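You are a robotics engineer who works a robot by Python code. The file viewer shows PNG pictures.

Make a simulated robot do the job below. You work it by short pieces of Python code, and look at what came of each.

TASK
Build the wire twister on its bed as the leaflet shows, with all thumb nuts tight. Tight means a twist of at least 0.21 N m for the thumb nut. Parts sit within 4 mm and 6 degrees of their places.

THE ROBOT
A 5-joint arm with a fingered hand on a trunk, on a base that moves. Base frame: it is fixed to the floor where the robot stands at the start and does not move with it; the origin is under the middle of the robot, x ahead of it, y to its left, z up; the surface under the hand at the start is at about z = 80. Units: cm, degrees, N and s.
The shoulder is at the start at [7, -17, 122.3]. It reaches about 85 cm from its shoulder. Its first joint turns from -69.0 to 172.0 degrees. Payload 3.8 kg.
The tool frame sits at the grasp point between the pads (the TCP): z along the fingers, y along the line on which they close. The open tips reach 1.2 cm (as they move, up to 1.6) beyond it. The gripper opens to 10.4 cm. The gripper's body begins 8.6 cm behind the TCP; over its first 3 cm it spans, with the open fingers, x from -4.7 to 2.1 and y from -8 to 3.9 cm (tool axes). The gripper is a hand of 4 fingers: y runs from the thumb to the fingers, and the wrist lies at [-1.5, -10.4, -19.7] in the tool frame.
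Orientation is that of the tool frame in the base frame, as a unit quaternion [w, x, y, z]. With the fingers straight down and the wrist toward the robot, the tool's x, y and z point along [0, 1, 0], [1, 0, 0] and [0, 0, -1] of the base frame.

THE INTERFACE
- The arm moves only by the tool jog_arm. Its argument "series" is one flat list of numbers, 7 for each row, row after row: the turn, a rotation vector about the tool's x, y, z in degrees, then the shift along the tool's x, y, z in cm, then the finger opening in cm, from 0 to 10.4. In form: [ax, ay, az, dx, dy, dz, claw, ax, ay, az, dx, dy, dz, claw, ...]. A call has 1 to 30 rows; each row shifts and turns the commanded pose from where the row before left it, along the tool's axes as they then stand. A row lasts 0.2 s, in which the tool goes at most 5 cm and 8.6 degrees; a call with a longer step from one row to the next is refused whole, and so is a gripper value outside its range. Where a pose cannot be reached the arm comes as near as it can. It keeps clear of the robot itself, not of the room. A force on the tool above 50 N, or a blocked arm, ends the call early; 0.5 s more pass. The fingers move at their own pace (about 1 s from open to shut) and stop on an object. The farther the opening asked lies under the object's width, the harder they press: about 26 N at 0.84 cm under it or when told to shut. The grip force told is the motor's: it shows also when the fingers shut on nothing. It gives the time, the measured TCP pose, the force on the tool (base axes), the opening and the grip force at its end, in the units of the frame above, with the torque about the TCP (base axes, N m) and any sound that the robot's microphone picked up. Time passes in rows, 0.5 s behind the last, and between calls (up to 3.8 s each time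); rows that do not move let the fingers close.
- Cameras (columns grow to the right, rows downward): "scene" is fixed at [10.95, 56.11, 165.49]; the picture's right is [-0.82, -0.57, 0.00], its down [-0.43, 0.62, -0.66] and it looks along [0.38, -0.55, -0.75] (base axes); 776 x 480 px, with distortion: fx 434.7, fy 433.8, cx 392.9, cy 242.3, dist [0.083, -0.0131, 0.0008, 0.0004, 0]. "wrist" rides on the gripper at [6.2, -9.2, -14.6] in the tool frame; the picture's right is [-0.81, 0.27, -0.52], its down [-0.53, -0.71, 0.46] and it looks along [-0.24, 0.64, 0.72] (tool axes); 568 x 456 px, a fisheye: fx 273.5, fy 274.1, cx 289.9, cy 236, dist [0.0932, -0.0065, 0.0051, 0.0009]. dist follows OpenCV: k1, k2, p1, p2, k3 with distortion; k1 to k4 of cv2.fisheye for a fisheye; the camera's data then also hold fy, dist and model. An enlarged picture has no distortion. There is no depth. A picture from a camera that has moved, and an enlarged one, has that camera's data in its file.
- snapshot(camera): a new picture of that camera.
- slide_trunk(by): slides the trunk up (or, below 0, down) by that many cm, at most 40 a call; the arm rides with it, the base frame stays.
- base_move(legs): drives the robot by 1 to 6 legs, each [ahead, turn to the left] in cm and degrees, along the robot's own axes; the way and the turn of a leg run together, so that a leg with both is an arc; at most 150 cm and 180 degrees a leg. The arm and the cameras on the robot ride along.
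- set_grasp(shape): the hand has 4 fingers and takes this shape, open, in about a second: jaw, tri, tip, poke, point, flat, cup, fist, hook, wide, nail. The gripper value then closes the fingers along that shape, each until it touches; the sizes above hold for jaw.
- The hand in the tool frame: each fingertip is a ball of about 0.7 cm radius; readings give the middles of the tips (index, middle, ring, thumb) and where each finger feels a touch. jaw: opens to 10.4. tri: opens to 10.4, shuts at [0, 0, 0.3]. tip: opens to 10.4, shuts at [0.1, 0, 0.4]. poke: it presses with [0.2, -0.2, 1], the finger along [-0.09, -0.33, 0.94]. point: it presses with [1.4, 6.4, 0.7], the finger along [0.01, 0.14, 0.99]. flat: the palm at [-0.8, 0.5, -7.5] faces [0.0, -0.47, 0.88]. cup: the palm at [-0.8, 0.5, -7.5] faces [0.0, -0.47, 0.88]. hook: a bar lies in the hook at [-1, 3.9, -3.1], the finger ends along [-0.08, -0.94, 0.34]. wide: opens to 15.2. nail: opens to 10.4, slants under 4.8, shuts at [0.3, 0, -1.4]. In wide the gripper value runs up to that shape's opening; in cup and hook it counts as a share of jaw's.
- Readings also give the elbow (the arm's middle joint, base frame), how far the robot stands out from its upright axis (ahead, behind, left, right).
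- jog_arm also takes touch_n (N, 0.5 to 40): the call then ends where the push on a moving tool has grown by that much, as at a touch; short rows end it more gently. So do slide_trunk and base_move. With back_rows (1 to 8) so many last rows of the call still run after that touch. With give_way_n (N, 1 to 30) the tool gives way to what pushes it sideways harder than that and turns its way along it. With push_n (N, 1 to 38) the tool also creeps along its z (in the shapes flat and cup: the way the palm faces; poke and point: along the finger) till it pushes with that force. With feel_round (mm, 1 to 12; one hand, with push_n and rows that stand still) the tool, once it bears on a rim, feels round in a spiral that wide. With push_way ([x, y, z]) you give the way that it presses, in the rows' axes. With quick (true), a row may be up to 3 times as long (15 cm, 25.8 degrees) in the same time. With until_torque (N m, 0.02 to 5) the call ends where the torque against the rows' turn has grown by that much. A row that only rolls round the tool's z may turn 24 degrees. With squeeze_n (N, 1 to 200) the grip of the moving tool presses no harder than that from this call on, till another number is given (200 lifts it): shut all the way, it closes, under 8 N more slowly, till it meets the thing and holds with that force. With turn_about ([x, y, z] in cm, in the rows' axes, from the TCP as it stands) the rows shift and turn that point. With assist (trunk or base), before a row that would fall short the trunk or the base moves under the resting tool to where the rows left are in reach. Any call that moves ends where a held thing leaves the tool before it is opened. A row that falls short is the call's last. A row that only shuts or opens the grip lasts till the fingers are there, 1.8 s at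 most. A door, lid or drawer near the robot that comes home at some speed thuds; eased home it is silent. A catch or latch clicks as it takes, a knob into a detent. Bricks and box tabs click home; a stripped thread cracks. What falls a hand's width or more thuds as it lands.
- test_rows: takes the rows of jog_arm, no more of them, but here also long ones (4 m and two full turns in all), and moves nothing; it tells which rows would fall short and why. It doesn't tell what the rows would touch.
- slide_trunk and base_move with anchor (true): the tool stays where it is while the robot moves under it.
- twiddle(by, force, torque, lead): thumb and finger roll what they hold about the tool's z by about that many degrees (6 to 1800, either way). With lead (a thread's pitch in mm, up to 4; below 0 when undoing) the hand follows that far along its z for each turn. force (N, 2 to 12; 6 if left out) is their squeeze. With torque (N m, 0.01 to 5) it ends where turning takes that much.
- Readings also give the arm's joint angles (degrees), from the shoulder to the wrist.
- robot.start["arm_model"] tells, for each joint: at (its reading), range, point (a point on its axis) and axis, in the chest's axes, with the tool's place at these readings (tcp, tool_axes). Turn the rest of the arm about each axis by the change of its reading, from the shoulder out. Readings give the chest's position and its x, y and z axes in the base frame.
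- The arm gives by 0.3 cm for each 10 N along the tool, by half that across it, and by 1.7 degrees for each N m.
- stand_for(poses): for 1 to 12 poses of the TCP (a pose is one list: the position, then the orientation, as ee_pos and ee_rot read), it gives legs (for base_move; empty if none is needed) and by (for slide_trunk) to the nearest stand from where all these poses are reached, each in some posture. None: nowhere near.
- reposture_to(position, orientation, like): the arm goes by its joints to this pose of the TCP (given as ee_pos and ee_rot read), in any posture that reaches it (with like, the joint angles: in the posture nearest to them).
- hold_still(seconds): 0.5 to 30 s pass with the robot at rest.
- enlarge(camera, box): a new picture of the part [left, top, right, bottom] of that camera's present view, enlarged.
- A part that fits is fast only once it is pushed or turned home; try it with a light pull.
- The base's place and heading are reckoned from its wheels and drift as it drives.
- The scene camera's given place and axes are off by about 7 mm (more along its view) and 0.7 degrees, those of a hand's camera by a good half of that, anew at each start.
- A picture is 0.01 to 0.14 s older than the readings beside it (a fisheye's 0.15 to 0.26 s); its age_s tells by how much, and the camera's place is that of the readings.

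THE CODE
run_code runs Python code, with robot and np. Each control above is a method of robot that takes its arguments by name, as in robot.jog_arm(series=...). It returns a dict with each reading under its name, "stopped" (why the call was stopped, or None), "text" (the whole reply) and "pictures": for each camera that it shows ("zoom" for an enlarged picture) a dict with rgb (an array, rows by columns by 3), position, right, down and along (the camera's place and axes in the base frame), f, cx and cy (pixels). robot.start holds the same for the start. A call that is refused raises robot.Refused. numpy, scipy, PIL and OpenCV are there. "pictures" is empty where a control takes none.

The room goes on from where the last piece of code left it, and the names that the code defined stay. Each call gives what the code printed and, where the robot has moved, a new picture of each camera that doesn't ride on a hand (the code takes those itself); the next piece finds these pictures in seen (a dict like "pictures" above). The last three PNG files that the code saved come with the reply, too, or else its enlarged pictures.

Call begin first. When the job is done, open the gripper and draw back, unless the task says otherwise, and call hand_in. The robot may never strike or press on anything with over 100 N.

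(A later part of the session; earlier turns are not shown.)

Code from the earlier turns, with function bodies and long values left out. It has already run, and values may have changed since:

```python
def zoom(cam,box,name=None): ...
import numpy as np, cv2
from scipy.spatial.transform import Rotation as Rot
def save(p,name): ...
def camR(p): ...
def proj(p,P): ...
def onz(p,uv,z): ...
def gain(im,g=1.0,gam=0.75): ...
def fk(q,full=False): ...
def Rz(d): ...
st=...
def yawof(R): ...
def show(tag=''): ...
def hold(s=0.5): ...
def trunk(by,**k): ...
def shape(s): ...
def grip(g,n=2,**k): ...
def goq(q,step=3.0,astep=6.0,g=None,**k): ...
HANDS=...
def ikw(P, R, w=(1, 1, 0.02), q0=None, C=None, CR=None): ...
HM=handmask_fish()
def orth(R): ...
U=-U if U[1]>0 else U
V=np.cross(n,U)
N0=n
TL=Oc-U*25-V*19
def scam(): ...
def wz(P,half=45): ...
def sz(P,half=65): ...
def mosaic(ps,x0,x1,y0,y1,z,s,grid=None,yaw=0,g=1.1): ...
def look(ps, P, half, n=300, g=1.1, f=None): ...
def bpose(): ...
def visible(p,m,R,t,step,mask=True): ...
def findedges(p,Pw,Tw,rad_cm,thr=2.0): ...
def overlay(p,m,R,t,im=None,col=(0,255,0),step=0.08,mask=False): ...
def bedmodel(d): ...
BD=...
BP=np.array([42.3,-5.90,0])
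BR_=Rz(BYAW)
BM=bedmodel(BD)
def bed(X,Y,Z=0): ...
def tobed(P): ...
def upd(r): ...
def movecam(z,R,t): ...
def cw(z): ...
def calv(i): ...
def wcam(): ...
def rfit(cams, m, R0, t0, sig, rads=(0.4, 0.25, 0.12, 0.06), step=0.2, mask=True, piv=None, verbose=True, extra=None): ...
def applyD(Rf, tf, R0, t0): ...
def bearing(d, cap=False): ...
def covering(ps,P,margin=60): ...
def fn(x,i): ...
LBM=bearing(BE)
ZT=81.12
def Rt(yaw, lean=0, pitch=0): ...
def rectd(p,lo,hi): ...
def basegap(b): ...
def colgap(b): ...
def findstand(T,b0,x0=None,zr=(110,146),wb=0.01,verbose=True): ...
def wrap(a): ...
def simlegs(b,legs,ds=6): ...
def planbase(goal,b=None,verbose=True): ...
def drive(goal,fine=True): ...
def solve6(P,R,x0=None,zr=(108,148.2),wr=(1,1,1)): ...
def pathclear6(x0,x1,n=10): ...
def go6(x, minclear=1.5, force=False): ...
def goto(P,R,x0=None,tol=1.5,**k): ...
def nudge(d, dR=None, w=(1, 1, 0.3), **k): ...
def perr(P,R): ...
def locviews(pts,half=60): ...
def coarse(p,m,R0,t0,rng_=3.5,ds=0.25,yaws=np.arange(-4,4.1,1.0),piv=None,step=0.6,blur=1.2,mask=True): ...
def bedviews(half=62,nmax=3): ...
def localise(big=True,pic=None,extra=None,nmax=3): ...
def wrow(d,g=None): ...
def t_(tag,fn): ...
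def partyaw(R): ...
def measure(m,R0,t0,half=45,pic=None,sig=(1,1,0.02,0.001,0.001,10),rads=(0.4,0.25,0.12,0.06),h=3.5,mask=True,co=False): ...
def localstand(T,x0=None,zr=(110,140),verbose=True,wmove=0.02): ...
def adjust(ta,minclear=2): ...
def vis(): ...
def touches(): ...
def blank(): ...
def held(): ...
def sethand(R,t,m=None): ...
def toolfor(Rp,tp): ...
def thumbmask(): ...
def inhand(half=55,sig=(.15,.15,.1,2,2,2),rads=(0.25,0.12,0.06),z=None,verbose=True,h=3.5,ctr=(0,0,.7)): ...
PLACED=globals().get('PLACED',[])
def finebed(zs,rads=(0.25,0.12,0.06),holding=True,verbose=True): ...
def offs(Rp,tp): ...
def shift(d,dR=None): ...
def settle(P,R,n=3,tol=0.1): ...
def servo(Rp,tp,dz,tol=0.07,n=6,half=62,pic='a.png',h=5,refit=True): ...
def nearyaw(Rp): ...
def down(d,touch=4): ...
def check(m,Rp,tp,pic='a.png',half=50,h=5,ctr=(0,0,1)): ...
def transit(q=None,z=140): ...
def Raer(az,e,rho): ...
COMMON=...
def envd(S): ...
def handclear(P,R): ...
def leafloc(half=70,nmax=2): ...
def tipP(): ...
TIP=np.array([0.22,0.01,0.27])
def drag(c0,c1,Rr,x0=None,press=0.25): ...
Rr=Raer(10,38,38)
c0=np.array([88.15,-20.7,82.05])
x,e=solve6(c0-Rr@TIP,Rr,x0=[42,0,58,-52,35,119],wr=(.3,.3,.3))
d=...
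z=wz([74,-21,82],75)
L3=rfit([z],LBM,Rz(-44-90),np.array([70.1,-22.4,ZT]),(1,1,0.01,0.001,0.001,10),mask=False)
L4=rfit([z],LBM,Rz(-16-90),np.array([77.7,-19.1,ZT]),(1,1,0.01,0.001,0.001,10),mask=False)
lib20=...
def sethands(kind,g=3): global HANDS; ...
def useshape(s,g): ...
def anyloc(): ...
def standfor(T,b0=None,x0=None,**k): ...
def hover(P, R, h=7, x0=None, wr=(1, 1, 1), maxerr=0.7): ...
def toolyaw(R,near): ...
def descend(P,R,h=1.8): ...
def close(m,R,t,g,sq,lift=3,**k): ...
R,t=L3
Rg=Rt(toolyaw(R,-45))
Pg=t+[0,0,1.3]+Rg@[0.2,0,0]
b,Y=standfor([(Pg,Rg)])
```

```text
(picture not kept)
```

```python
lib21=r'''
def leafvis():
    c=wcam(); g=np.array([TL+U*u+V*v for u in np.arange(6,46,2.) for v in np.arange(9,33,2.)]); q=proj(c,g)
    ok=(q[:,0]>5)&(q[:,0]<560)&(q[:,1]>5)&(q[:,1]<450)&(np.hypot(q[:,0]-290,q[:,1]-236)<250); ok[ok]&=HM[q[ok,1].astype(int),q[ok,0].astype(int)]==0
    d=c['position']-g; cosv=-(d@N0)/np.linalg.norm(d,axis=1); return int((ok&(cosv>0.35)).sum())
def bedvis():
    c=dict(wcam(),rgb=np.zeros((456,568,3))); Pw,Tw,N,ok=visible(c,BM,BR_,BP,0.4); q=proj(c,Pw[ok]); return int((np.hypot(q[:,0]-290,q[:,1]-236)<250).sum())
def heldocc(): return ([(st.m['boxes'],)+held()] if getattr(st,'m',None) is not None else [])+[(m['boxes'],R,t) for m,R,t in PLACED]
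def loc():
    lv,bv=leafvis(),bedvis(); done=False
    if lv>25:
        try: leafloc(); done=True
        except Exception as ex: print('leafloc failed',ex)
    if bv>250: localise(big=not done,extra=heldocc()); done=True
    if not done: print('NOT LOCALISED',lv,bv)
    return done
def lookpose(z=104):
    b=bpose(); best=None
    for P in ([48,20],[48,8],[50,-5],[52,-15],[50,-25],[50,-35]):
        C=np.r_[st.C[:2],138.]; q,e=ikw(np.r_[P,z],Rt(b[2]-25),w=(.2,.2,.01),C=C,q0=[15,20,100,-85,35])
        if q[1]<-7 or q[3]<-111 or np.linalg.norm(e)>1.5: continue
        c=np.linalg.norm(np.array(P)-[50,3])+abs(q[2]-100)*0.2
        if best is None or c<best[0]: best=(c,q)
    go6(np.r_[best[1],138.])
def travel(b):
    transit(); drive(b); lookpose(); loc()
'''
open('lib21.py','w').write(lib21); exec(lib21); st.m=None
travel(b); x=hover(Pg,Rg,x0=Y[0]); show()
L3=measure(LBM,*L3,pic='a.png',co=True)
```

```text
legs [[-16.0, 0.0], [0.0, 46.9], [25.7, 0.0], [0.0, -32.2]] clear 11
base at [ 7.445 -1.762 24.601] goal [ 8.067 -1.554 24.613]
Traceback (most recent call last):
  File "code55", line 30, in <module>
    travel(b); x=hover(Pg,Rg,x0=Y[0]); show()
    ~~~~~~^^^
TypeError: 'NoneType' object is not subscriptable
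at 284 s; pictures: scene
```

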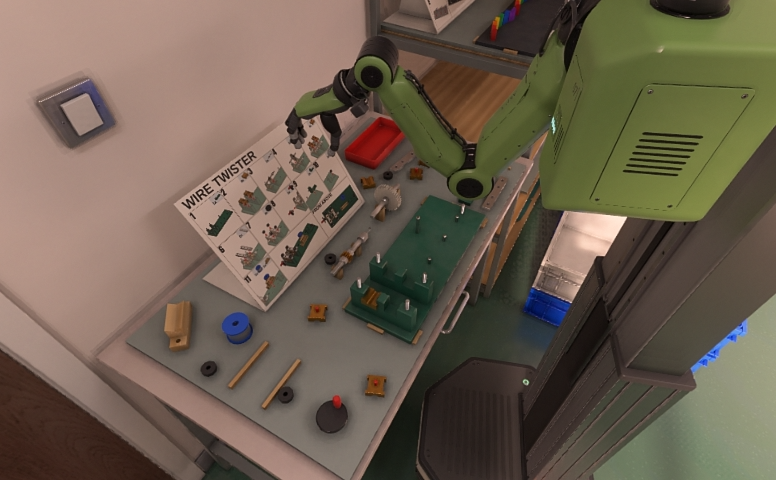

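```python
lib22=r'''
def travel(b):
    transit(); drive(b)
    if leafvis()<40 and bedvis()<400: lookpose()
    if not loc(): raise RuntimeError('not localised')
'''
open('lib22.py','w').write(lib22); exec(lib22)
print(leafvis(),bedvis()); loc(); x=hover(Pg,Rg,x0=Y[0]); show()
L3=measure(LBM,*L3,pic='a.png',co=True)
```

```text
189 0
leaf n 976 dx [ 0.233  0.233  0.089 -0.1  ] med 0.41 base [ 7.666 -1.452 24.501]
 P [ 70.62  -22.123  89.356] yaw -42.2 tilt 0.3 q [ 10.3  33.8  95.1 -89.8  65.4] zc 131.5 F [ 0.4  0.6 -0.4] gap 5.2 gf 0.0 
(0.9, 0.0, array([0.3, 0.3])) fit n=206/209 med=0.013 in=0.57 dx [-0.029  0.052  0.003  0.     0.     0.189]
part [ 70.483 -22.026  81.122] yaw -42.0
at 289 s; pictures: scene, a.png
```

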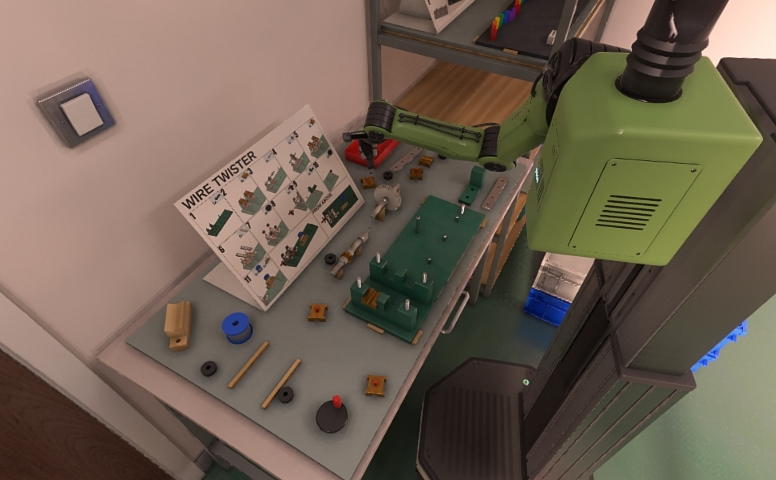

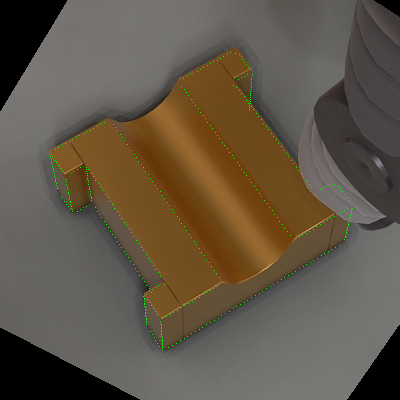

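```python
R,t=L3; Rg=Rt(toolyaw(R,-45)); Pg=t+[0,0,1.3]+Rg@[0.2,0,0]
descend(Pg,Rg); close(LBM,R,t,2.5,15); inhand(sig=(.3,.3,.2,4,4,4),rads=(0.35,0.2,0.1,0.06)); save(st.im,'a.png')
```

```text
grasp err [-0.024  0.064  0.175] [0.058 0.152 0.463]
closed P [ 70.603 -21.823  82.596] yaw -41.6 tilt 0.2 q [ 10.6  33.5  95.1 -89.9  64.4] zc 124.6 F [-0.3 -0.5  0.1] gap 3.3 gf 15.1 touch: [[0.72, 1.84, 0.32], [-1.13, 1.88, 0.42], -, [0.04, -1.73, 0.28]]
F [-0.07 -0.03 -1.04] tips [[0.53, 2.35, 0.4], [-0.98, 2.44, 0.43], [-2.67, 1.92, 0.03], [-0.13, -2.3, 0.26]]
fit n=197/202 med=0.009 in=0.61 dx [ 0.02   0.15   0.065 -0.381 -0.369  1.699]
in hand [-0.104 -0.029  1.41 ] part tilt [-0.271  0.425] yaw -40.3
at 298 s; pictures: scene, a.png
```

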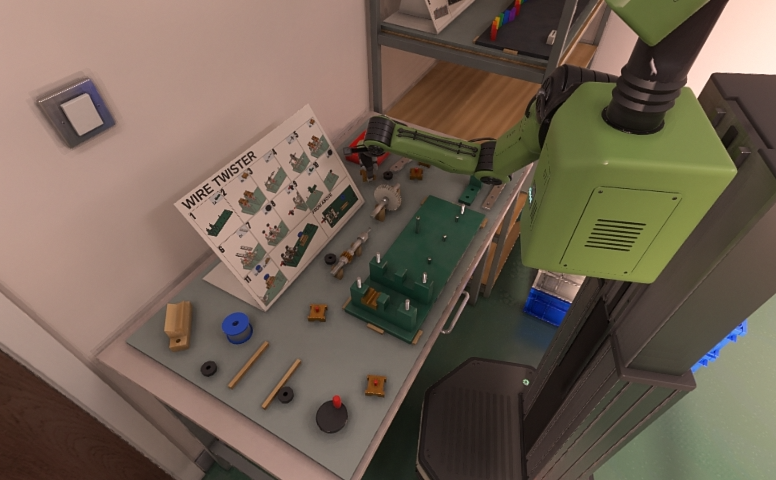

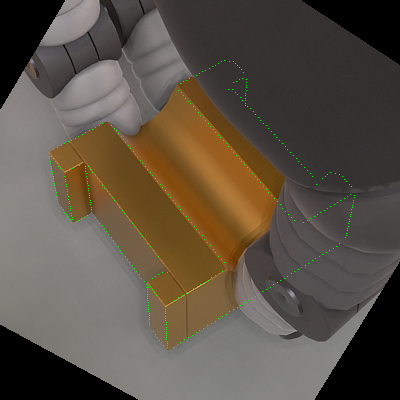

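```python
grip(2.85,3); show(); print(st.tips)
lib23=r'''
def carry(Rp,tp,b0=(-4,62,2),x0=(16,38,70,-82,78,132),h=8,move=True):
    P,R=toolfor(Rp,tp)
    if move:
        b,Y=standfor([(P,R)],b0=b0,x0=x0,zr=(112,137)); travel(b); x0=Y[0]
    x=hover(P,R,h=h+3,x0=x0); localise(big=False,extra=heldocc())
    inhand(sig=(.2,.2,.15,3,3,3))
    P,R=toolfor(Rp,tp); x=hover(P,R,h=h,x0=np.r_[st.q,st.C[2]-h-3]); show('over')
def Rslot(): return BR_ if partyaw(st.Rh.T@np.eye(3)) is None else (BR_@Rz(180) if st.Rh[1,1]>0 else BR_)
'''
open('lib23.py','w').write(lib23); exec(lib23)
trunk(8); sethands('jaw',3.3)
Rp=Rslot(); tp=bed(-2.5,11,BD['zf']); print(yawof(toolfor(Rp,tp)[1]))
carry(Rp,tp); trunk(-4.0); servo(Rp,tp,3.7); show()
```

```text
P [ 70.552 -21.892  85.536] yaw -41.6 tilt 0.2 q [ 10.7  33.6  95.3 -90.2  64.3] zc 127.5 F [ 0.3 -0.  -1.5] gap 3.15 gf 10.8 touch: [[0.62, 1.75, 0.37], [-1.08, 1.84, 0.32], -, [-0.02, -1.78, 0.51]]
[[ 0.53  2.35  0.4 ]
 [-1.14  2.36  0.42]
 [-2.67  1.92  0.03]
 [ 0.05 -2.4   0.31]]
-86.84566600483991
stand [-6.8 59.4 -2.1] gap 5.3 [[16.0, 37.0, 77.0, -87.0, 76.0, 132.0]] err 0.00
legs [[0.0, -94.4], [-65.0, 0.0], [0.0, 67.7], [8.0, 0.0]] clear 6
base at [-6.867 59.005 -2.445] goal [-6.819 59.4   -2.135]
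coarse (0.65, 0.0, array([ 1.5 , -0.25])) fit n=2248/2320 med=0.012 in=0.54 dx [ 0.036 -0.184 -0.032  0.003  0.003 -0.06 ]
base [-8.554 59.262 -2.236] Dz 0.07
fit n=966/1413 med=0.017 in=0.24 dx [-0.084  0.176  0.001  0.    -0.     0.128]
base [-8.538 59.262 -2.364] Dz 0.07
fit n=25/203 med=0.009 in=0.08 dx [-0.084  0.026 -0.016 -0.029 -0.952 -1.205]
in hand [-0.175 -0.058  1.426] part tilt [-0.997  0.151] yaw -86.8
over P [39.194  4.749 95.568] yaw -85.8 tilt 1.1 q [ 22.1  37.4  79.7 -94.2  71.1] zc 134.7 F [0.3 0.  0. ] gap 2.85 gf 0.1 
off [0.18 0.1  3.75] ang [ 0.  -0.3  0. ] bedfit 179 0.88 partfit 0.08
off [ 0.08 -0.13  3.66] ang [0.2 0.3 0.1] bedfit 193 0.74 partfit 0.16
off [-0.23 -0.13  3.65] ang [-0.1  0.2 -0.1] bedfit 204 0.95 partfit 0.15
off [0.01 0.22 3.67] ang [ 0.1 -0.1 -0. ] bedfit 193 0.92 partfit 0.12
off [ 0.07 -0.06  3.83] ang [ 0.  -0.2  0. ] bedfit 192 0.86 partfit 0.11
off [ 0.04 -0.01  3.74] ang [ 0.2 -0.1  0.2] bedfit 198 0.95 partfit 0.09
 P [39.196  4.792 91.303] yaw -85.7 tilt 1.1 q [ 21.7  37.4  79.6 -93.9  71.3] zc 131.1 F [ 0.1 -0.5 -0.5] gap 2.85 gf 0.1
at 329 s; pictures: scene, a.png
```

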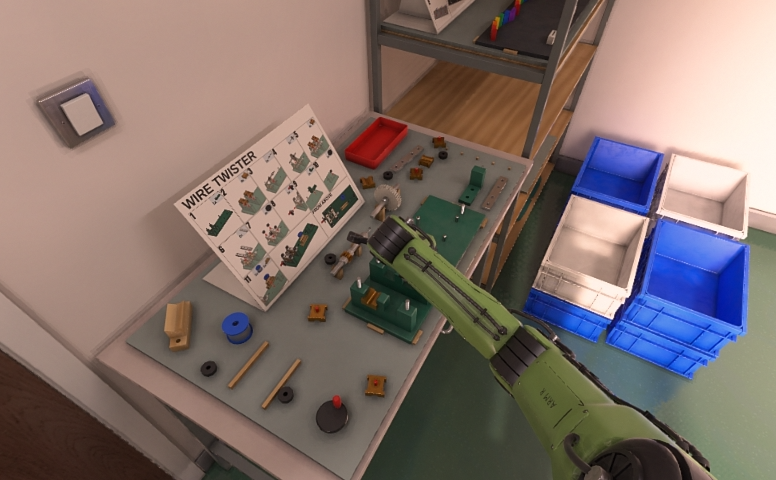

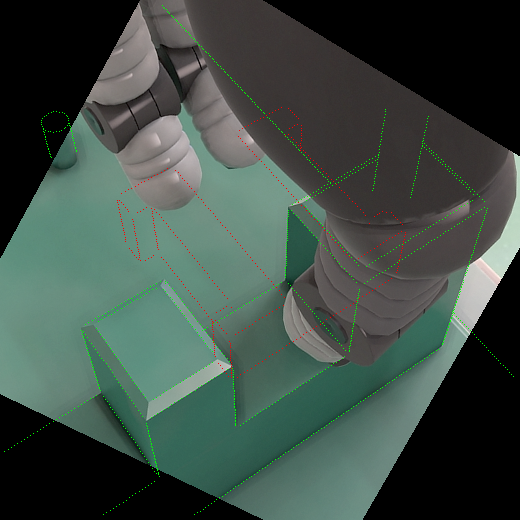

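```python
st.m=None; trunk(6)
z=sz([71,-22,82],40); save(gain(z['rgb'],1.1),'a.png')
R,t,info=coarse(z,LBM,*L3,rng_=3,ds=0.15,yaws=np.arange(-45,45.1,5),step=0.25,blur=2,mask=False)
L3=rfit([z],LBM,R,t,(1,1,0.01,0.001,0.001,10),mask=False); print(info,L3[1],partyaw(L3[0]))
save(overlay(dict(z,rgb=gain(z['rgb'],1.1)),LBM,*L3),'a.png')
```

```text
fit n=170/178 med=0.010 in=0.60 dx [ 0.027 -0.079 -0.    -0.     0.     0.813]
(0.92, 0.0, array([-0.  , -0.15])) [ 70.51  -22.255  81.121] -41.21466643650987
at 331 s; pictures: scene, a.png
```

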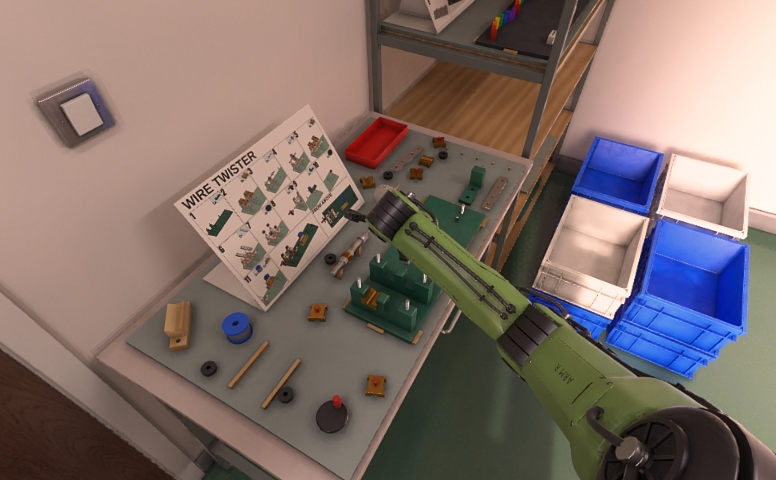

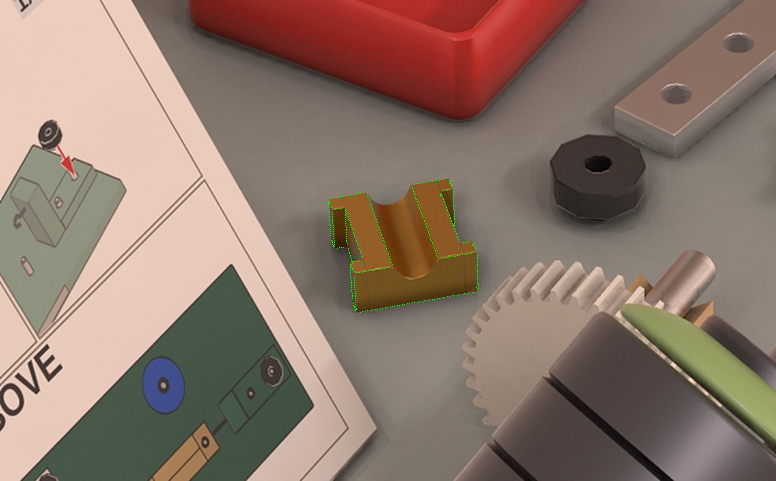

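```python
lib24=r'''
def assertheld():
    if getattr(st,'m',None) is not None and (st.r['grip_force']<3 or 'touch: [' not in st.r['text']): show('LOST?'); raise RuntimeError('not holding')
def travel(b):
    transit(); assertheld(); drive(b); assertheld()
    if leafvis()<40 and bedvis()<400: lookpose()
    if not loc(): raise RuntimeError('not localised')
    assertheld()
def totable(back=0.0):
    if not st.r['stopped']:
        r=trunk(-0.7,touch_n=2); print('table touch' if r['stopped'] else 'no touch','z %.2f'%st.P[2])
def pickbearing(part,near,shp='jaw',g=2.6,sq=18,go=True,b0=None,x0=None,m=None,zg=1.3,lean=0):
    m=LBM if m is None else m; st.m=None
    R,t=part; off=0.2 if shp=='jaw' else 0
    Rg=Rt(toolyaw(R,near),lean); Pg=t+[0,0,zg]+Rt(toolyaw(R,near))@[off,0,0]
    if go:
        b,Y=standfor([(Pg,Rg)],b0=b0,x0=x0); transit(); useshape(shp,5.2); travel(b); x0=Y[0]
    else: useshape(shp,5.2)
    print(handclear(Pg,Rg)); hover(Pg,Rg,x0=x0)
    R,t=measure(m,R,t,co=True); im=st.im
    if st.fitq[3]<0.3: save(im,'a.png'); raise RuntimeError('poor fit')
    Rg=Rt(toolyaw(R,near),lean); Pg=t+[0,0,zg]+Rt(toolyaw(R,near))@[off,0,0]
    descend(Pg,Rg); totable(); close(m,R,t,g,sq); inhand(sig=(.3,.3,.2,4,4,4),rads=(0.35,0.2,0.1,0.06)); save(np.hstack([im,st.im]),'a.png'); assertheld()
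'''
open('lib24.py','w').write(lib24); exec(lib24)
pickbearing(L3,-45,b0=[5,8,12],x0=[12,30,95,-88,55,125])
```

```text
stand [ 7.3  9.  13.8] gap -0.0 [[18.0, 30.0, 80.0, -75.0, 52.0, 128.0]] err 0.00
legs [[-8.0, 0.0], [0.0, -62.5], [55.7, 0.0], [0.0, 78.6]] clear 13
base at [ 7.643 10.311 14.606] goal [ 7.254  9.03  13.804]
leaf n 861 dx [ 0.564 -1.088  0.165 -1.255] med 0.31 base [ 8.236 10.199 13.351]
{'table': (0.1, 3), 'leaf': (2.8, 2), 'tray': (1.4, 12), 'gear': (1.3, 2)}
(0.79, -2.0, array([-0.5, -0.1])) fit n=202/202 med=0.013 in=0.55 dx [ 0.018 -0.021  0.004  0.     0.     1.586]
part [ 70.028 -22.376  81.125] yaw -41.6
touched at 0.3741059629562642
grasp err [ 0.034 -0.014  0.374] [ 0.135 -0.315  0.398]
closed P [ 70.194 -22.271  82.769] yaw -41.2 tilt 0.2 q [ 15.9  29.6  77.5 -70.5  52.1] zc 130.2 F [0.1 0.2 0.2] gap 3.28 gf 17.7 touch: [[0.59, 1.86, 0.48], [-1.1, 1.92, 0.31], -, [0.04, -1.69, 0.31]]
F [-0.11 -0.2  -1.38] tips [[0.61, 2.31, 0.28], [-1.13, 2.33, 0.29], [-2.7, 1.94, -0.03], [0.02, -2.22, 0.19]]
fit n=189/197 med=0.010 in=0.63 dx [-0.017 -0.062  0.202  0.252 -0.118 -0.039]
in hand [-0.248 -0.031  1.442] part tilt [-0.118 -0.252] yaw -41.7
at 361 s; pictures: scene, a.png
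```

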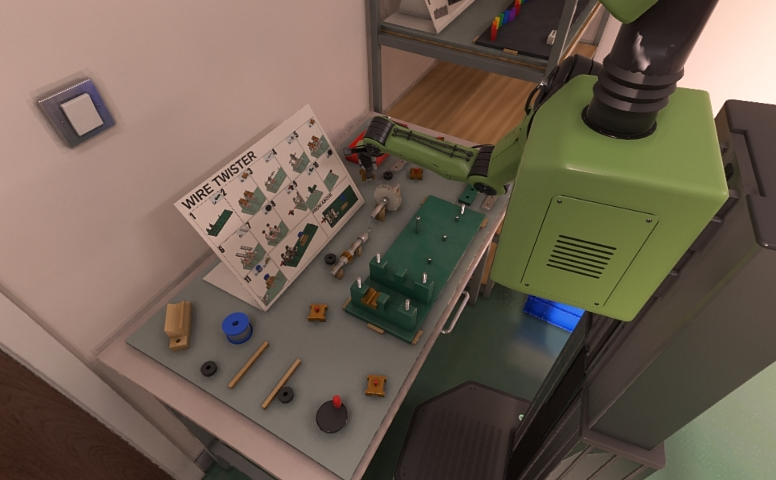

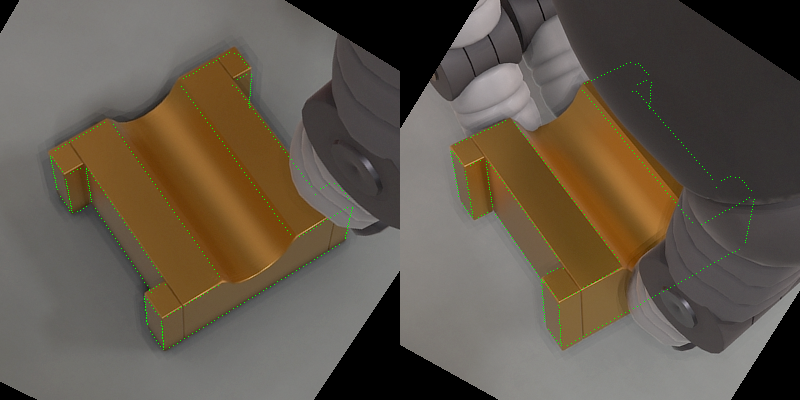

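```python
src=open('lib19.py').read().replace("v=(P-o-x[:3])@Rz(x[3])","v=(P-o-x[:3]*[1,1,0])@Rz(x[3])").replace("dt=o+x[:3]-dR@o","dt=o+x[:3]*[1,1,0]-dR@o")
open('lib19.py','w').write(src); exec(src)
print(st.Dt); st.Dt[2]=0.03; upd(st.r)
trunk(-2)
for i in range(3):
    hold(6); inhand(sig=(.3,.3,.2,4,4,4),verbose=False); print(st.th,st.gap,st.r['grip_force'],st.tips[[0,1,3]].tolist())
save(st.im,'a.png')
```

```text
[-4.27   0.888  0.319]
[-0.173 -0.155  1.448] 3.14 16.2 [[0.64, 2.32, 0.43], [-1.13, 2.33, 0.29], [0.05, -2.19, 0.24]]
[-0.127 -0.179  1.462] 3.08 15.0 [[0.64, 2.32, 0.43], [-1.13, 2.22, 0.46], [-0.01, -2.28, 0.24]]
[-0.194 -0.168  1.466] 3.07 14.1 [[0.64, 2.32, 0.43], [-1.13, 2.22, 0.46], [-0.01, -2.28, 0.24]]
at 380 s; pictures: scene, a.png
```

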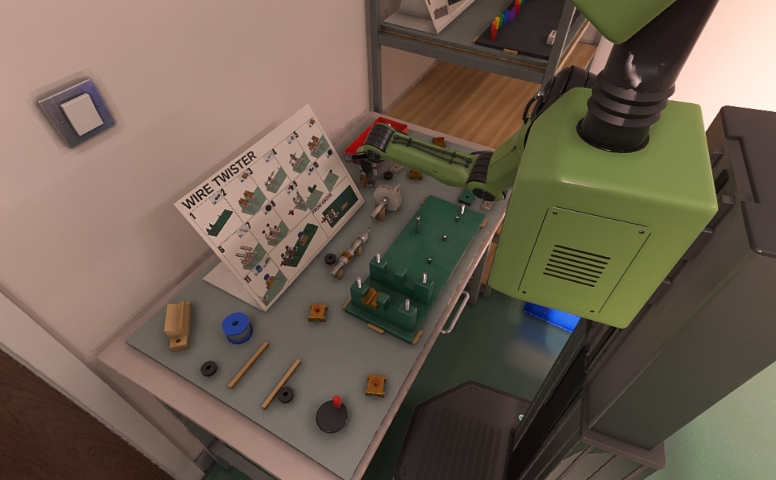

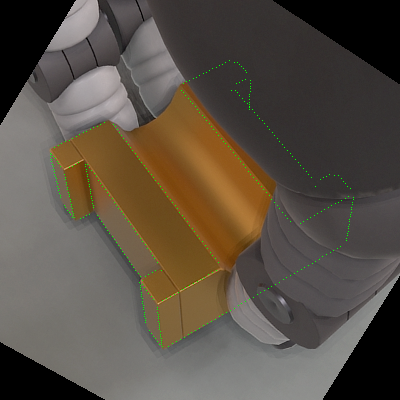

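```python
trunk(-1.8,touch_n=2); show(); R,t=held(); grip(5.2,3); st.m=None; trunk(4)
t[2]=ZT; R,t=measure(LBM,Rz(partyaw(R)-90),t,co=True)
yw=toolyaw(R,-45); Rg=Rt(yw,0,3); Pg=t+[0,0,1.3]+Rt(yw)@[0.8,0,0]
hover(Pg,Rg,h=4); descend(Pg,Rg); show(); totable(); show()
nudge([0,0,-0.12]); hold(); show()
close(LBM,R,t,2.5,18,lift=1.5); inhand(sig=(.3,.3,.2,4,4,4),rads=(0.35,0.2,0.1,0.06))
for i in range(2):
    hold(8); inhand(sig=(.3,.3,.2,4,4,4),verbose=False); print(st.th,st.gap,st.r['grip_force'],st.tips.tolist())
show(); save(st.im,'a.png')
```

```text
P [ 70.165 -22.25   82.41 ] yaw -41.1 tilt 0.2 q [ 15.9  29.5  77.3 -70.3  52.1] zc 129.9 F [-0.6 -0.1 -0.7] gap 3.08 gf 14.6 touch: [[0.6, 1.84, 0.41], [-1.06, 1.86, 0.48], -, [-0.04, -1.63, 0.35]] | stopped: the force on the tool changed by as much as was asked; the commanded pose is now the measured one
(0.79, 0.0, array([ 0.1, -0. ])) fit n=185/185 med=0.011 in=0.69 dx [-0.054  0.086 -0.003 -0.     0.    -0.634]
part [ 69.962 -22.197  81.117] yaw -42.8
touched at 0.16314412105651854
grasp err [0.098 0.079 0.163] [0.155 0.168 0.127]
 P [ 70.605 -21.531  82.58 ] yaw -42.7 tilt 2.8 q [ 17.8  32.2  89.9 -83.9  52.6] zc 122.1 F [0.2 0.4 0.9] gap 5.01 gf 0.1 touch: [-, -, -, [0.37, -3.8, 1.26]] | stopped: the force on the tool changed by as much as was asked; the commanded pose is now the measured one
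 P [ 70.605 -21.531  82.58 ] yaw -42.7 tilt 2.8 q [ 17.8  32.2  89.9 -83.9  52.6] zc 122.1 F [0.2 0.4 0.9] gap 5.01 gf 0.1 touch: [-, -, -, [0.37, -3.8, 1.26]] | stopped: the force on the tool changed by as much as was asked; the commanded pose is now the measured one
 P [ 70.616 -21.492  82.56 ] yaw -42.7 tilt 2.8 q [ 17.9  32.2  89.8 -83.8  52.6] zc 122.1 F [-0.1 -0.6  2.2] gap 4.99 gf 0.0 touch: [-, -, -, [0.31, -3.75, 1.22]]
closed P [ 70.514 -21.539  82.52 ] yaw -42.7 tilt 2.7 q [ 17.7  32.2  89.9 -83.8  52.7] zc 122.1 F [ 0.4 -0.3  0.8] gap 3.3 gf 17.6 touch: [[0.63, 1.9, 0.28], [-1.02, 1.83, 0.31], [-2.81, 1.62, 0.07], [0.08, -1.84, 0.33]]
F [ 0.31  0.11 -1.51] tips [[0.65, 2.3, 0.32], [-1.1, 2.28, 0.3], [-2.66, 2.22, -0.01], [-0.05, -2.3, 0.19]]
fit n=170/172 med=0.011 in=0.69 dx [-0.233  0.046 -0.047  0.333 -0.895 -1.885]
in hand [-0.976 -0.225  1.438] part tilt [-0.941 -0.211] yaw -44.7
[-0.939 -0.27   1.437] 3.2 17.6 [[0.66, 2.27, 0.37], [-1.11, 2.23, 0.14], [-2.66, 2.22, -0.01], [-0.05, -2.29, 0.35]]
[-0.956 -0.27   1.436] 3.23 18.3 [[0.66, 2.27, 0.37], [-1.11, 2.23, 0.14], [-2.66, 2.22, -0.01], [-0.05, -2.29, 0.35]]
 P [ 70.51  -21.689  83.9  ] yaw -42.7 tilt 2.8 q [ 17.7  32.3  90.  -83.9  52.7] zc 123.3 F [ 0.   0.  -1.3] gap 3.23 gf 18.3 touch: [[0.6, 1.74, 0.24], [-1.08, 1.68, 0.41], [-2.75, 1.65, 0.0], [-0.05, -1.82, 0.25]]
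at 412 s; pictures: scene, a.png
```

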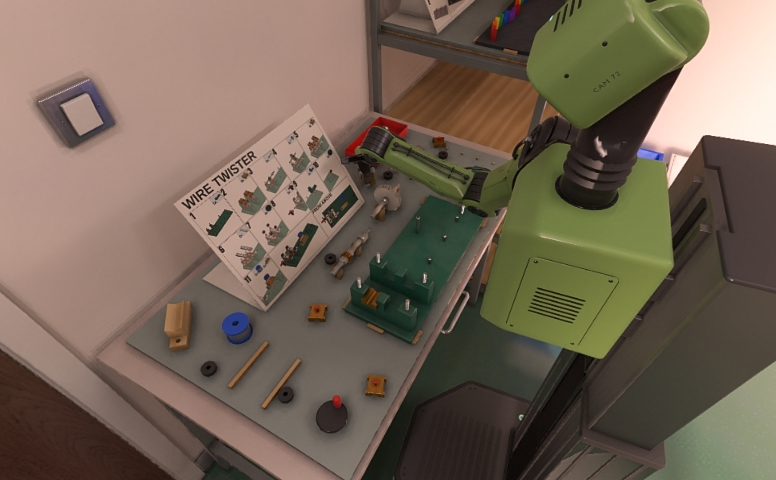

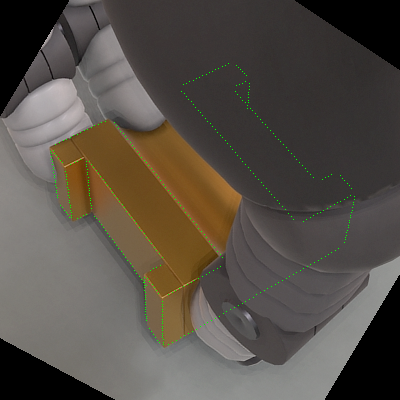

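```python
trunk(8); sethands('jaw',3.3); assertheld()
Rp=Rslot(); tp=bed(-2.5,11,BD['zf'])
carry(Rp,tp); assertheld(); trunk(-4.0); servo(Rp,tp,3.7); show()
```

```text
stand [-6.1 59.9 -1.2] gap 4.8 [[14.0, 39.0, 79.0, -86.0, 75.0, 132.0]] err 0.00
legs [[0.0, -79.9], [-54.6, 0.0], [0.0, 65.4], [8.0, 0.0]] clear 13
base at [-6.26  58.896 -1.174] goal [-6.118 59.868 -1.206]
coarse (0.62, 0.0, array([ 1.  , -0.75])) fit n=2064/2158 med=0.013 in=0.52 dx [ 0.082 -0.199 -0.015  0.001  0.002 -0.132]
base [-7.883 59.562 -0.624] Dz 0.05
fit n=1506/1677 med=0.004 in=0.73 dx [-0.188  0.031 -0.002  0.     0.001 -0.083]
base [-7.933 59.534 -0.541] Dz 0.05
fit n=170/174 med=0.007 in=0.69 dx [ 0.065 -0.116 -0.066  0.582  0.473 -1.152]
in hand [-0.908 -0.156  1.505] part tilt [ 0.207 -0.931] yaw -86.9
over P [39.976  4.856 95.967] yaw -82.3 tilt 2.3 q [ 16.4  39.3  80.6 -88.2  73.2] zc 137.4 F [-0.5  0.1 -2. ] gap 3.16 gf 18.5 touch: [[0.59, 1.96, 0.47], [-1.18, 1.84, 0.5], [-2.68, 1.73, 0.01], [-0.07, -1.78, 0.32]]
off [0.17 0.07 4.22] ang [-0.2 -0.1  0.2] bedfit 183 0.95 partfit 0.19
off [-0.09 -0.02  3.82] ang [-0.1 -0.1  0.1] bedfit 183 0.94 partfit 0.63
off [-0.19 -0.02  3.64] ang [ 0.2 -0.2  0. ] bedfit 187 0.96 partfit 0.63
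off [ 0.11 -0.09  3.62] ang [-0.2  0.3  0.6] bedfit 174 0.93 partfit 0.17
off [-0.02  0.05  3.66] ang [0.3 0.2 0.1] bedfit 169 0.82 partfit 0.79
 P [39.896  4.904 91.314] yaw -82.7 tilt 1.8 q [ 16.7  39.   80.  -88.6  73.6] zc 133.1 F [ 0.5 -0.6 -0.5] gap 3.16 gf 17.9 touch: [[0.62, 1.91, 0.39], [-1.17, 1.8, 0.5], [-2.76, 1.65, -0.02], [-0.16, -1.75, 0.26]]
at 441 s; pictures: scene, a.png
```

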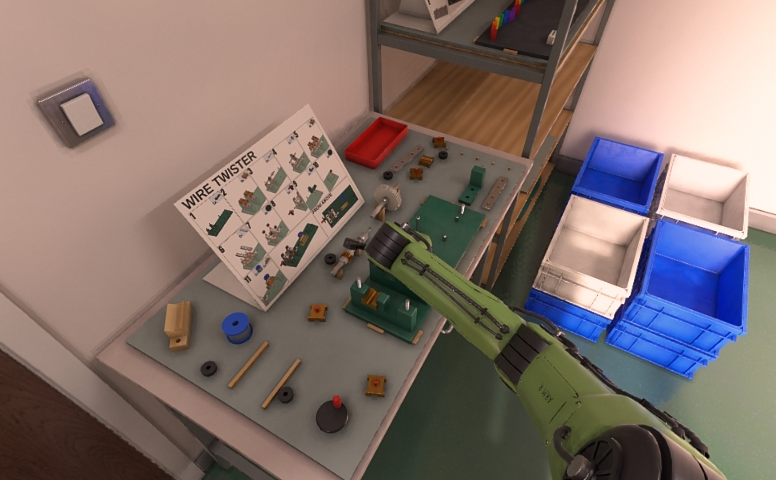

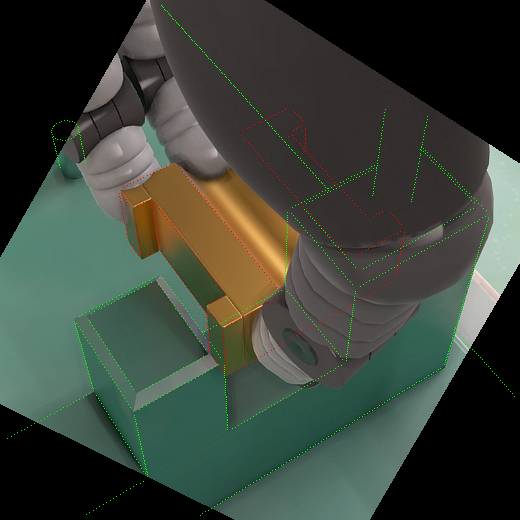

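```python
z=wz(held()[1],60); c=wcam(); print(z['position']-c['position'],np.degrees(Rot.from_matrix(orth(camR(z)).T@camR(c)).as_rotvec()))
lib25=r'''
def insert(total,touch=5,tol=0.3,n=4):
    for i in range(n):
        e,a=offs(Rp,tp); e0=e[2]
        e=down(e[2]+0.5,touch); assertheld()
        if e[2]<tol: break
        if e0-e[2]<0.1: print('stuck'); break
    return e
'''
open('lib25.py','w').write(lib25); exec(lib25)
e=insert(4); show()
z=inhand(sig=(.2,.2,.2,3,3,3)); print(offs(Rp,tp)); c=look(z,held()[1]+[0,0,1],5,460); save(overlay(c,st.m,Rp,tp,col=(0,0,255)),'a.png')
```

```text
[ 0.04  -0.037  0.005] [-0.005 -0.098 -0.038]
down: off [0.01 0.08 2.84] F [ 1.6 -0.1 -1.4] T [ 0.   -0.02  0.02] stop
down: off [ 0.07  0.02 -0.02] F [0.9 0.1 0.3] T [-0.03  0.02  0.04] stop
 P [39.986  4.893 87.634] yaw -82.7 tilt 2.2 q [ 17.2  39.3  80.5 -89.4  73.2] zc 128.8 F [0.9 0.1 0.3] gap 3.18 gf 17.6 touch: [[0.59, 1.85, 0.37], [-1.13, 1.82, 0.36], [-2.68, 1.67, 0.0], [-0.13, -1.69, 0.39]] | stopped: the force on the tool changed by as much as was asked; the commanded pose is now the measured one
fit n=88/173 med=0.006 in=0.38 dx [-0.025 -0.118 -0.036  1.019 -0.432 -0.141]
in hand [-0.971 -0.088  1.552] part tilt [-0.257 -0.97 ] yaw -85.6
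(array([ 0.04 , -0.082, -0.055]), array([ 0.947, -0.33 , -0.03 ]))
at 445 s; pictures: scene, a.png
```

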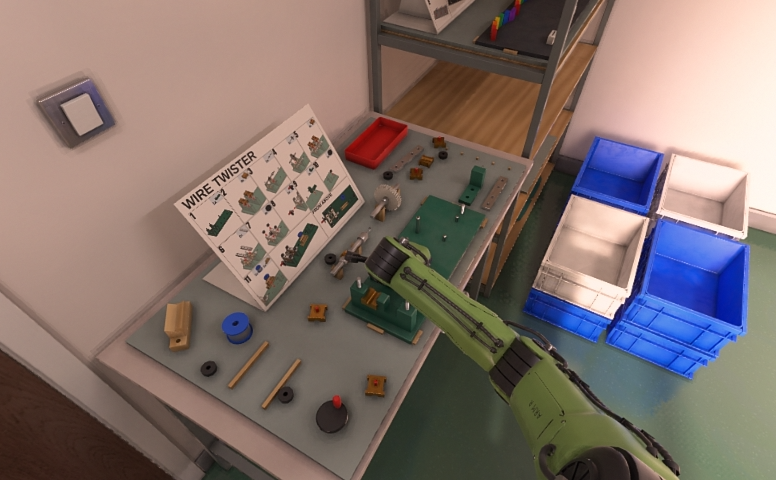

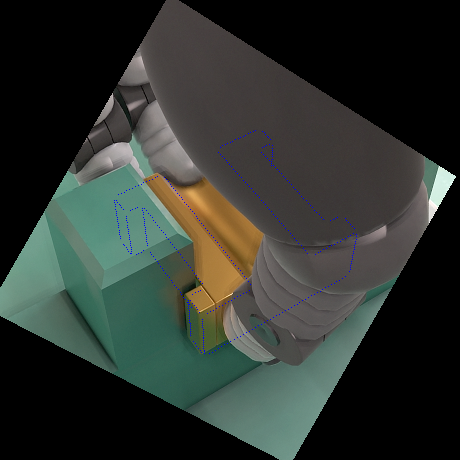

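```python
lib26=r'''
def wz(P,half=45):
    c=wcam(); q=proj(c,P).mean(0); u=np.clip(q[0],half,568-half); v=np.clip(q[1],half,456-half)
    z=cw(zoom('wrist',[round(u-half),round(v-half),round(u+half),round(v+half)]))
    if np.linalg.norm(z['position']-c['position'])<0.3: z.update({k:c[k] for k in ('position','right','down','along')})
    else: print('picture pose differs',z['position']-c['position'])
    return z
def release(g,lift=8,pic='b.png',**k):
    m=st.m; grip(g,3); st.m=None; r=trunk(2,touch_n=4)
    if r['stopped']: show('CAUGHT'); raise RuntimeError('caught')
    trunk(lift-2); check(m,Rp,tp,pic=pic,**k); PLACED.append((m,Rp,tp))
def pickbearing(part,near,g=2.5,sq=18,go=True,b0=None,x0=None,m=None,zg=1.4,off=0.85,pitch=0,shp='jaw'):
    m=LBM if m is None else m; st.m=None
    def gp(R,t):
        yw=toolyaw(R,near); return t+[0,0,zg]+Rt(yw)@[off,0,0],Rt(yw,0,pitch)
    Pg,Rg=gp(*part)
    if go:
        b,Y=standfor([(Pg,Rg)],b0=b0,x0=x0); transit(); useshape(shp,5.0); travel(b); x0=Y[0]
    else: useshape(shp,5.0)
    print(handclear(Pg,Rg)); hover(Pg,Rg,x0=x0)
    R,t=measure(m,*part,co=True); im=st.im
    if st.fitq[3]<0.3: save(im,'a.png'); raise RuntimeError('poor fit')
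    Pg,Rg=gp(R,t)
    descend(Pg,Rg); totable(); close(m,R,t,g,sq,lift=2); inhand(sig=(.3,.3,.2,4,4,4),rads=(0.35,0.2,0.1,0.06)); save(np.hstack([im,st.im]),'a.png'); assertheld()
'''
open('lib26.py','w').write(lib26); exec(lib26)
release(4.4)
sethands('jaw',5); R,t=L4; print(handclear(t+[0,0,1.4]+Rt(-17)@[.85,0,0],Rt(-17)))
```

```text
seat off [-0.03  0.02 -0.07] ang [ 0.4 -0.2  0.1] q 131 0.85
{'table': (0.2, 3), 'leaf': (0.7, 18)}
at 450 s; pictures: scene, b.png
```

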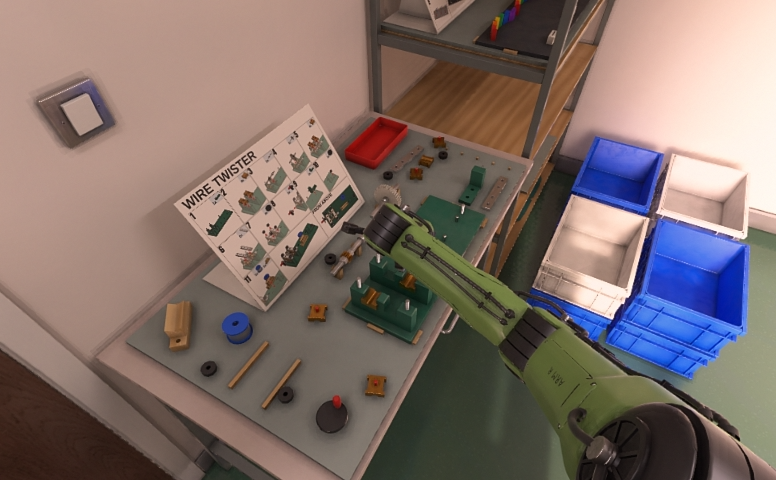

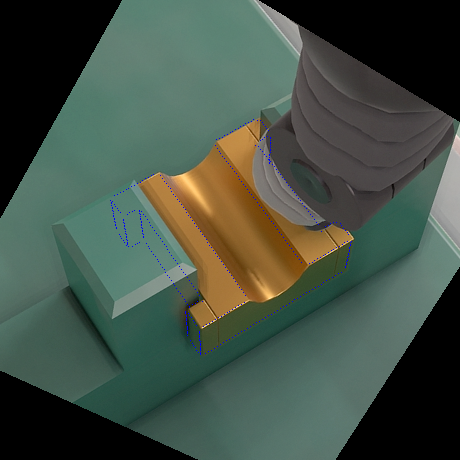

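```python
src=open('lib26.py').read().replace("pitch=0,shp='jaw'):","pitch=0,shp='jaw',lean=0):").replace("Rt(yw,0,pitch)","Rt(yw,lean,pitch)")
open('lib26.py','w').write(src); exec(src)
L4=(L4[0],L4[1]+[0.1,0.1,0])
pickbearing(L4,-17,lean=-7,b0=[8,-3,5],x0=[35,12,70,-70,25,122])
```

```text
stand [ 8.1 -2.   7.9] gap -0.0 [[33.0, 10.0, 69.0, -66.0, 25.0, 125.0]] err 0.00
legs [[0.0, -82.0], [63.1, 0.0], [0.0, 90.3], [8.0, 0.0]] clear 7
base at [ 6.591 -0.382  7.87 ] goal [ 8.104 -2.029  7.908]
leaf n 1161 dx [ 1.18  -1.428  0.    -0.499] med 0.36 base [ 7.825 -1.423  7.371]
{'table': (0.1, 7), 'leaf': (1.9, 18), 'tray': (4.8, 13)}
(0.29, -8.0, array([-0.7, -1. ])) fit n=2/42 med=0.001 in=0.05 dx [ 0.022 -0.01   0.     0.     0.     0.032]
part [ 77.232 -19.956  81.118] yaw -25.0
Traceback (most recent call last):
  File "code66", line 5, in <module>
    pickbearing(L4,-17,lean=-7,b0=[8,-3,5],x0=[35,12,70,-70,25,122])
    ~~~~~~~~~~~^^^^^^^^^^^^^^^^^^^^^^^^^^^^^^^^^^^^^^^^^^^^^^^^^^^^^
RuntimeError: poor fit
at 475 s; pictures: scene, a.png
```

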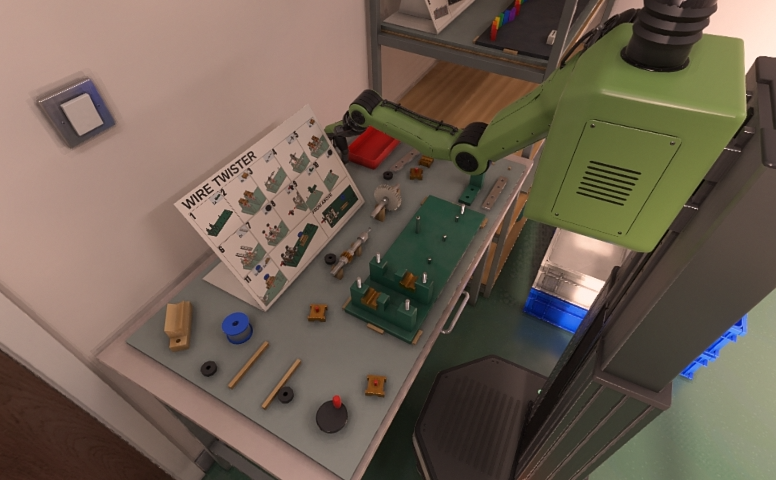

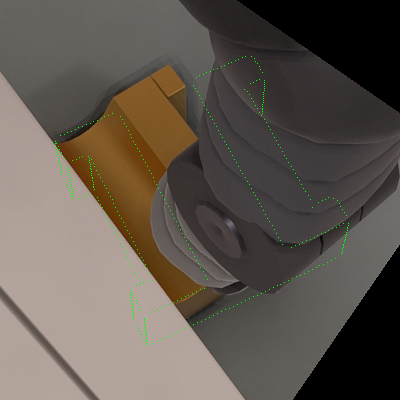

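```python
q0=st.q.copy(); nudge([0,-5.5,0],w=(.3,.3,.05)); R,t=measure(LBM,*L4,co=True); im=st.im; goq(q0)
yw=toolyaw(R,-17); Pg=t+[0,0,1.42]+Rt(yw)@[0.85,0,0]; Rg=Rt(yw,-7); print(handclear(Pg,Rg))
assert st.fitq[3]>0.3
descend(Pg,Rg); totable(); close(LBM,R,t,2.5,18,lift=1.5); show()
nudge([-1,-3.5,0],w=(.3,.3,.05)); inhand(sig=(.3,.3,.2,4,4,4),rads=(0.35,0.2,0.1,0.06)); save(np.hstack([im,st.im]),'a.png'); assertheld()
```

```text
(0.88, 0.0, array([-0.2, -0.1])) fit n=291/291 med=0.005 in=0.69 dx [ 0.046 -0.026  0.012  0.     0.     0.055]
part [ 77.757 -19.072  81.13 ] yaw -17.0
{'table': (0.1, 7), 'leaf': (2.0, 18), 'tray': (4.7, 13)}
touched at 0.13197850410951162
grasp err [ 0.041 -0.163  0.132] [-0.193  0.092  0.022]
closed P [ 77.937 -18.349  82.602] yaw -17.1 tilt 6.8 q [ 33.6   9.4  64.6 -61.9  24.1] zc 127.0 F [ 0.8 -0.8  0.4] gap 3.25 gf 18.4 touch: [[0.62, 1.9, 0.43], [-1.04, 1.91, 0.46], [-2.38, 1.8, 0.06], [0.12, -1.7, 0.31]]
F [-0.12  0.19 -1.34] tips [[0.62, 2.37, 0.38], [-1.14, 2.32, 0.35], [-2.77, 2.11, -0.02], [0.14, -2.22, 0.29]]
 P [ 78.    -18.23   84.042] yaw -17.1 tilt 6.8 q [ 33.7   9.3  64.2 -61.7  24.1] zc 128.7 F [-0.1  0.2 -1.3] gap 3.26 gf 17.8 touch: [[0.69, 1.96, 0.22], [-1.05, 1.84, 0.25], [-2.42, 1.85, -0.02], [0.17, -1.69, 0.23]]
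fit n=182/189 med=0.007 in=0.80 dx [-0.084  0.257 -0.037 -0.177 -0.422 -2.122]
in hand [-0.712 -0.124  1.434] part tilt [-0.473  0.408] yaw -24.2
at 486 s; pictures: scene, a.png
```

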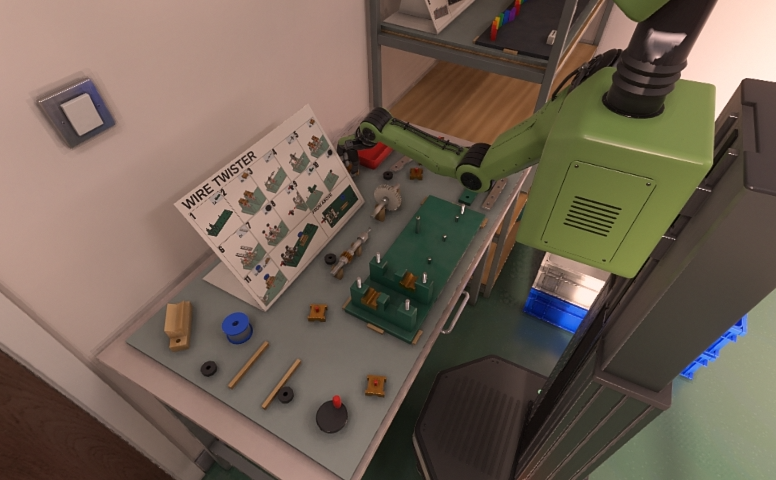

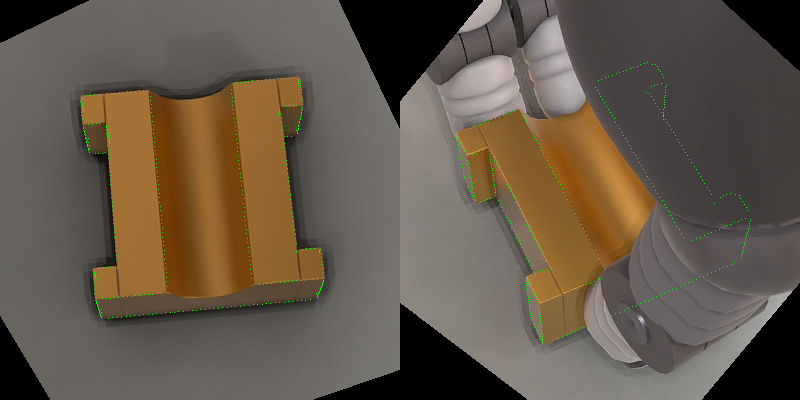

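```python
trunk(8); sethands('jaw',3.3); assertheld()
Rp=Rslot(); tp=bed(2.5,11,BD['zf'])
carry(Rp,tp); assertheld(); trunk(-4.0); e,a=servo(Rp,tp,3.7); show()
if np.hypot(*e[:2])<0.15 and np.abs(a).max()<2 and st.fitq[3]>0.4:
    e=insert(4); show()
    if e[2]<0.3: release(4.4)
```

```text
stand [-6.  58.3 -1.7] gap 4.1 [[19.0, 35.0, 76.0, -82.0, 76.0, 131.0]] err 0.00
legs [[0.0, -77.4], [-63.8, 0.0], [0.0, 68.3], [8.0, 0.0]] clear 6
base at [-6.01  58.568 -1.364] goal [-5.951 58.334 -1.711]
coarse (0.66, 0.0, array([2.25, 0.  ])) fit n=2029/2118 med=0.015 in=0.45 dx [-0.014 -0.012 -0.039  0.005  0.002 -0.064]
base [-8.073 58.774 -1.473] Dz 0.17
!! P [ 47.16   16.535 101.959] yaw -60.6 tilt 4.8 q [ 23.4  27.3  88.8 -89.2  54.7] zc 140.0 F [ 0.2  0.7 -0.3] gap 2.21 gf 0.1 heard: thud | stopped in row 13: the held thing left the tool; the commanded pose is now the measured one
Traceback (most recent call last):
  File "code68", line 4, in <module>
    carry(Rp,tp); assertheld(); trunk(-4.0); e,a=servo(Rp,tp,3.7); show()
    ~~~~~^^^^^^^
RuntimeError: stopped
at 507 s; pictures: scene, 669_zoom.png, 670_zoom.png
```

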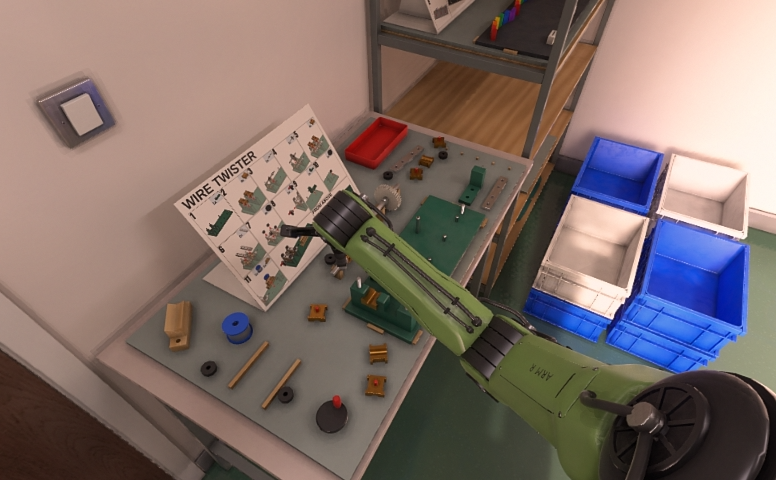

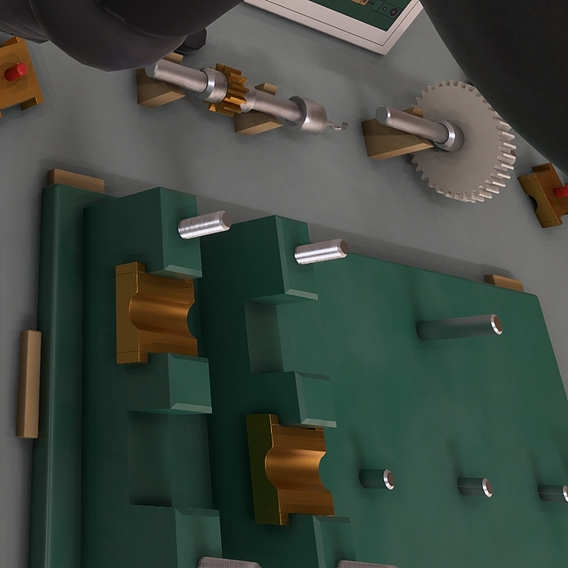

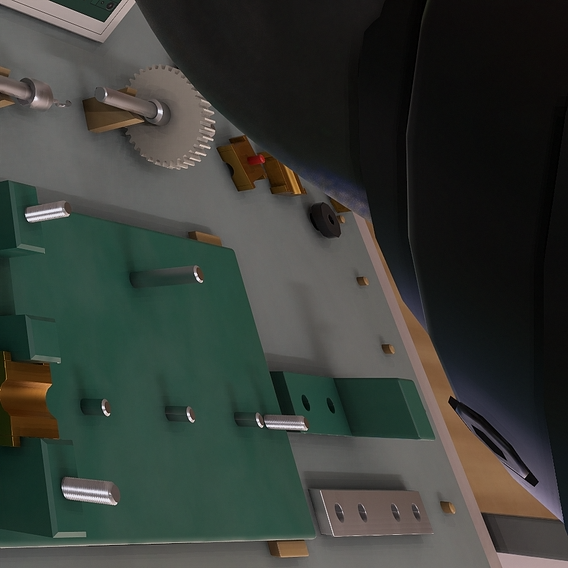

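```python
st.m=None; grip(5)
z=sz([38,21,82],50); save(gain(z['rgb'],1.1),'a.png')
print(onz(scam(),(378,353),82))
save(mosaic([z,sz([45,30,82],90)],28,58,12,42,82.67,20,5),'b.png')
```

```text
[36.621 21.018 82.   ]
at 508 s; pictures: scene, a.png, b.png
```

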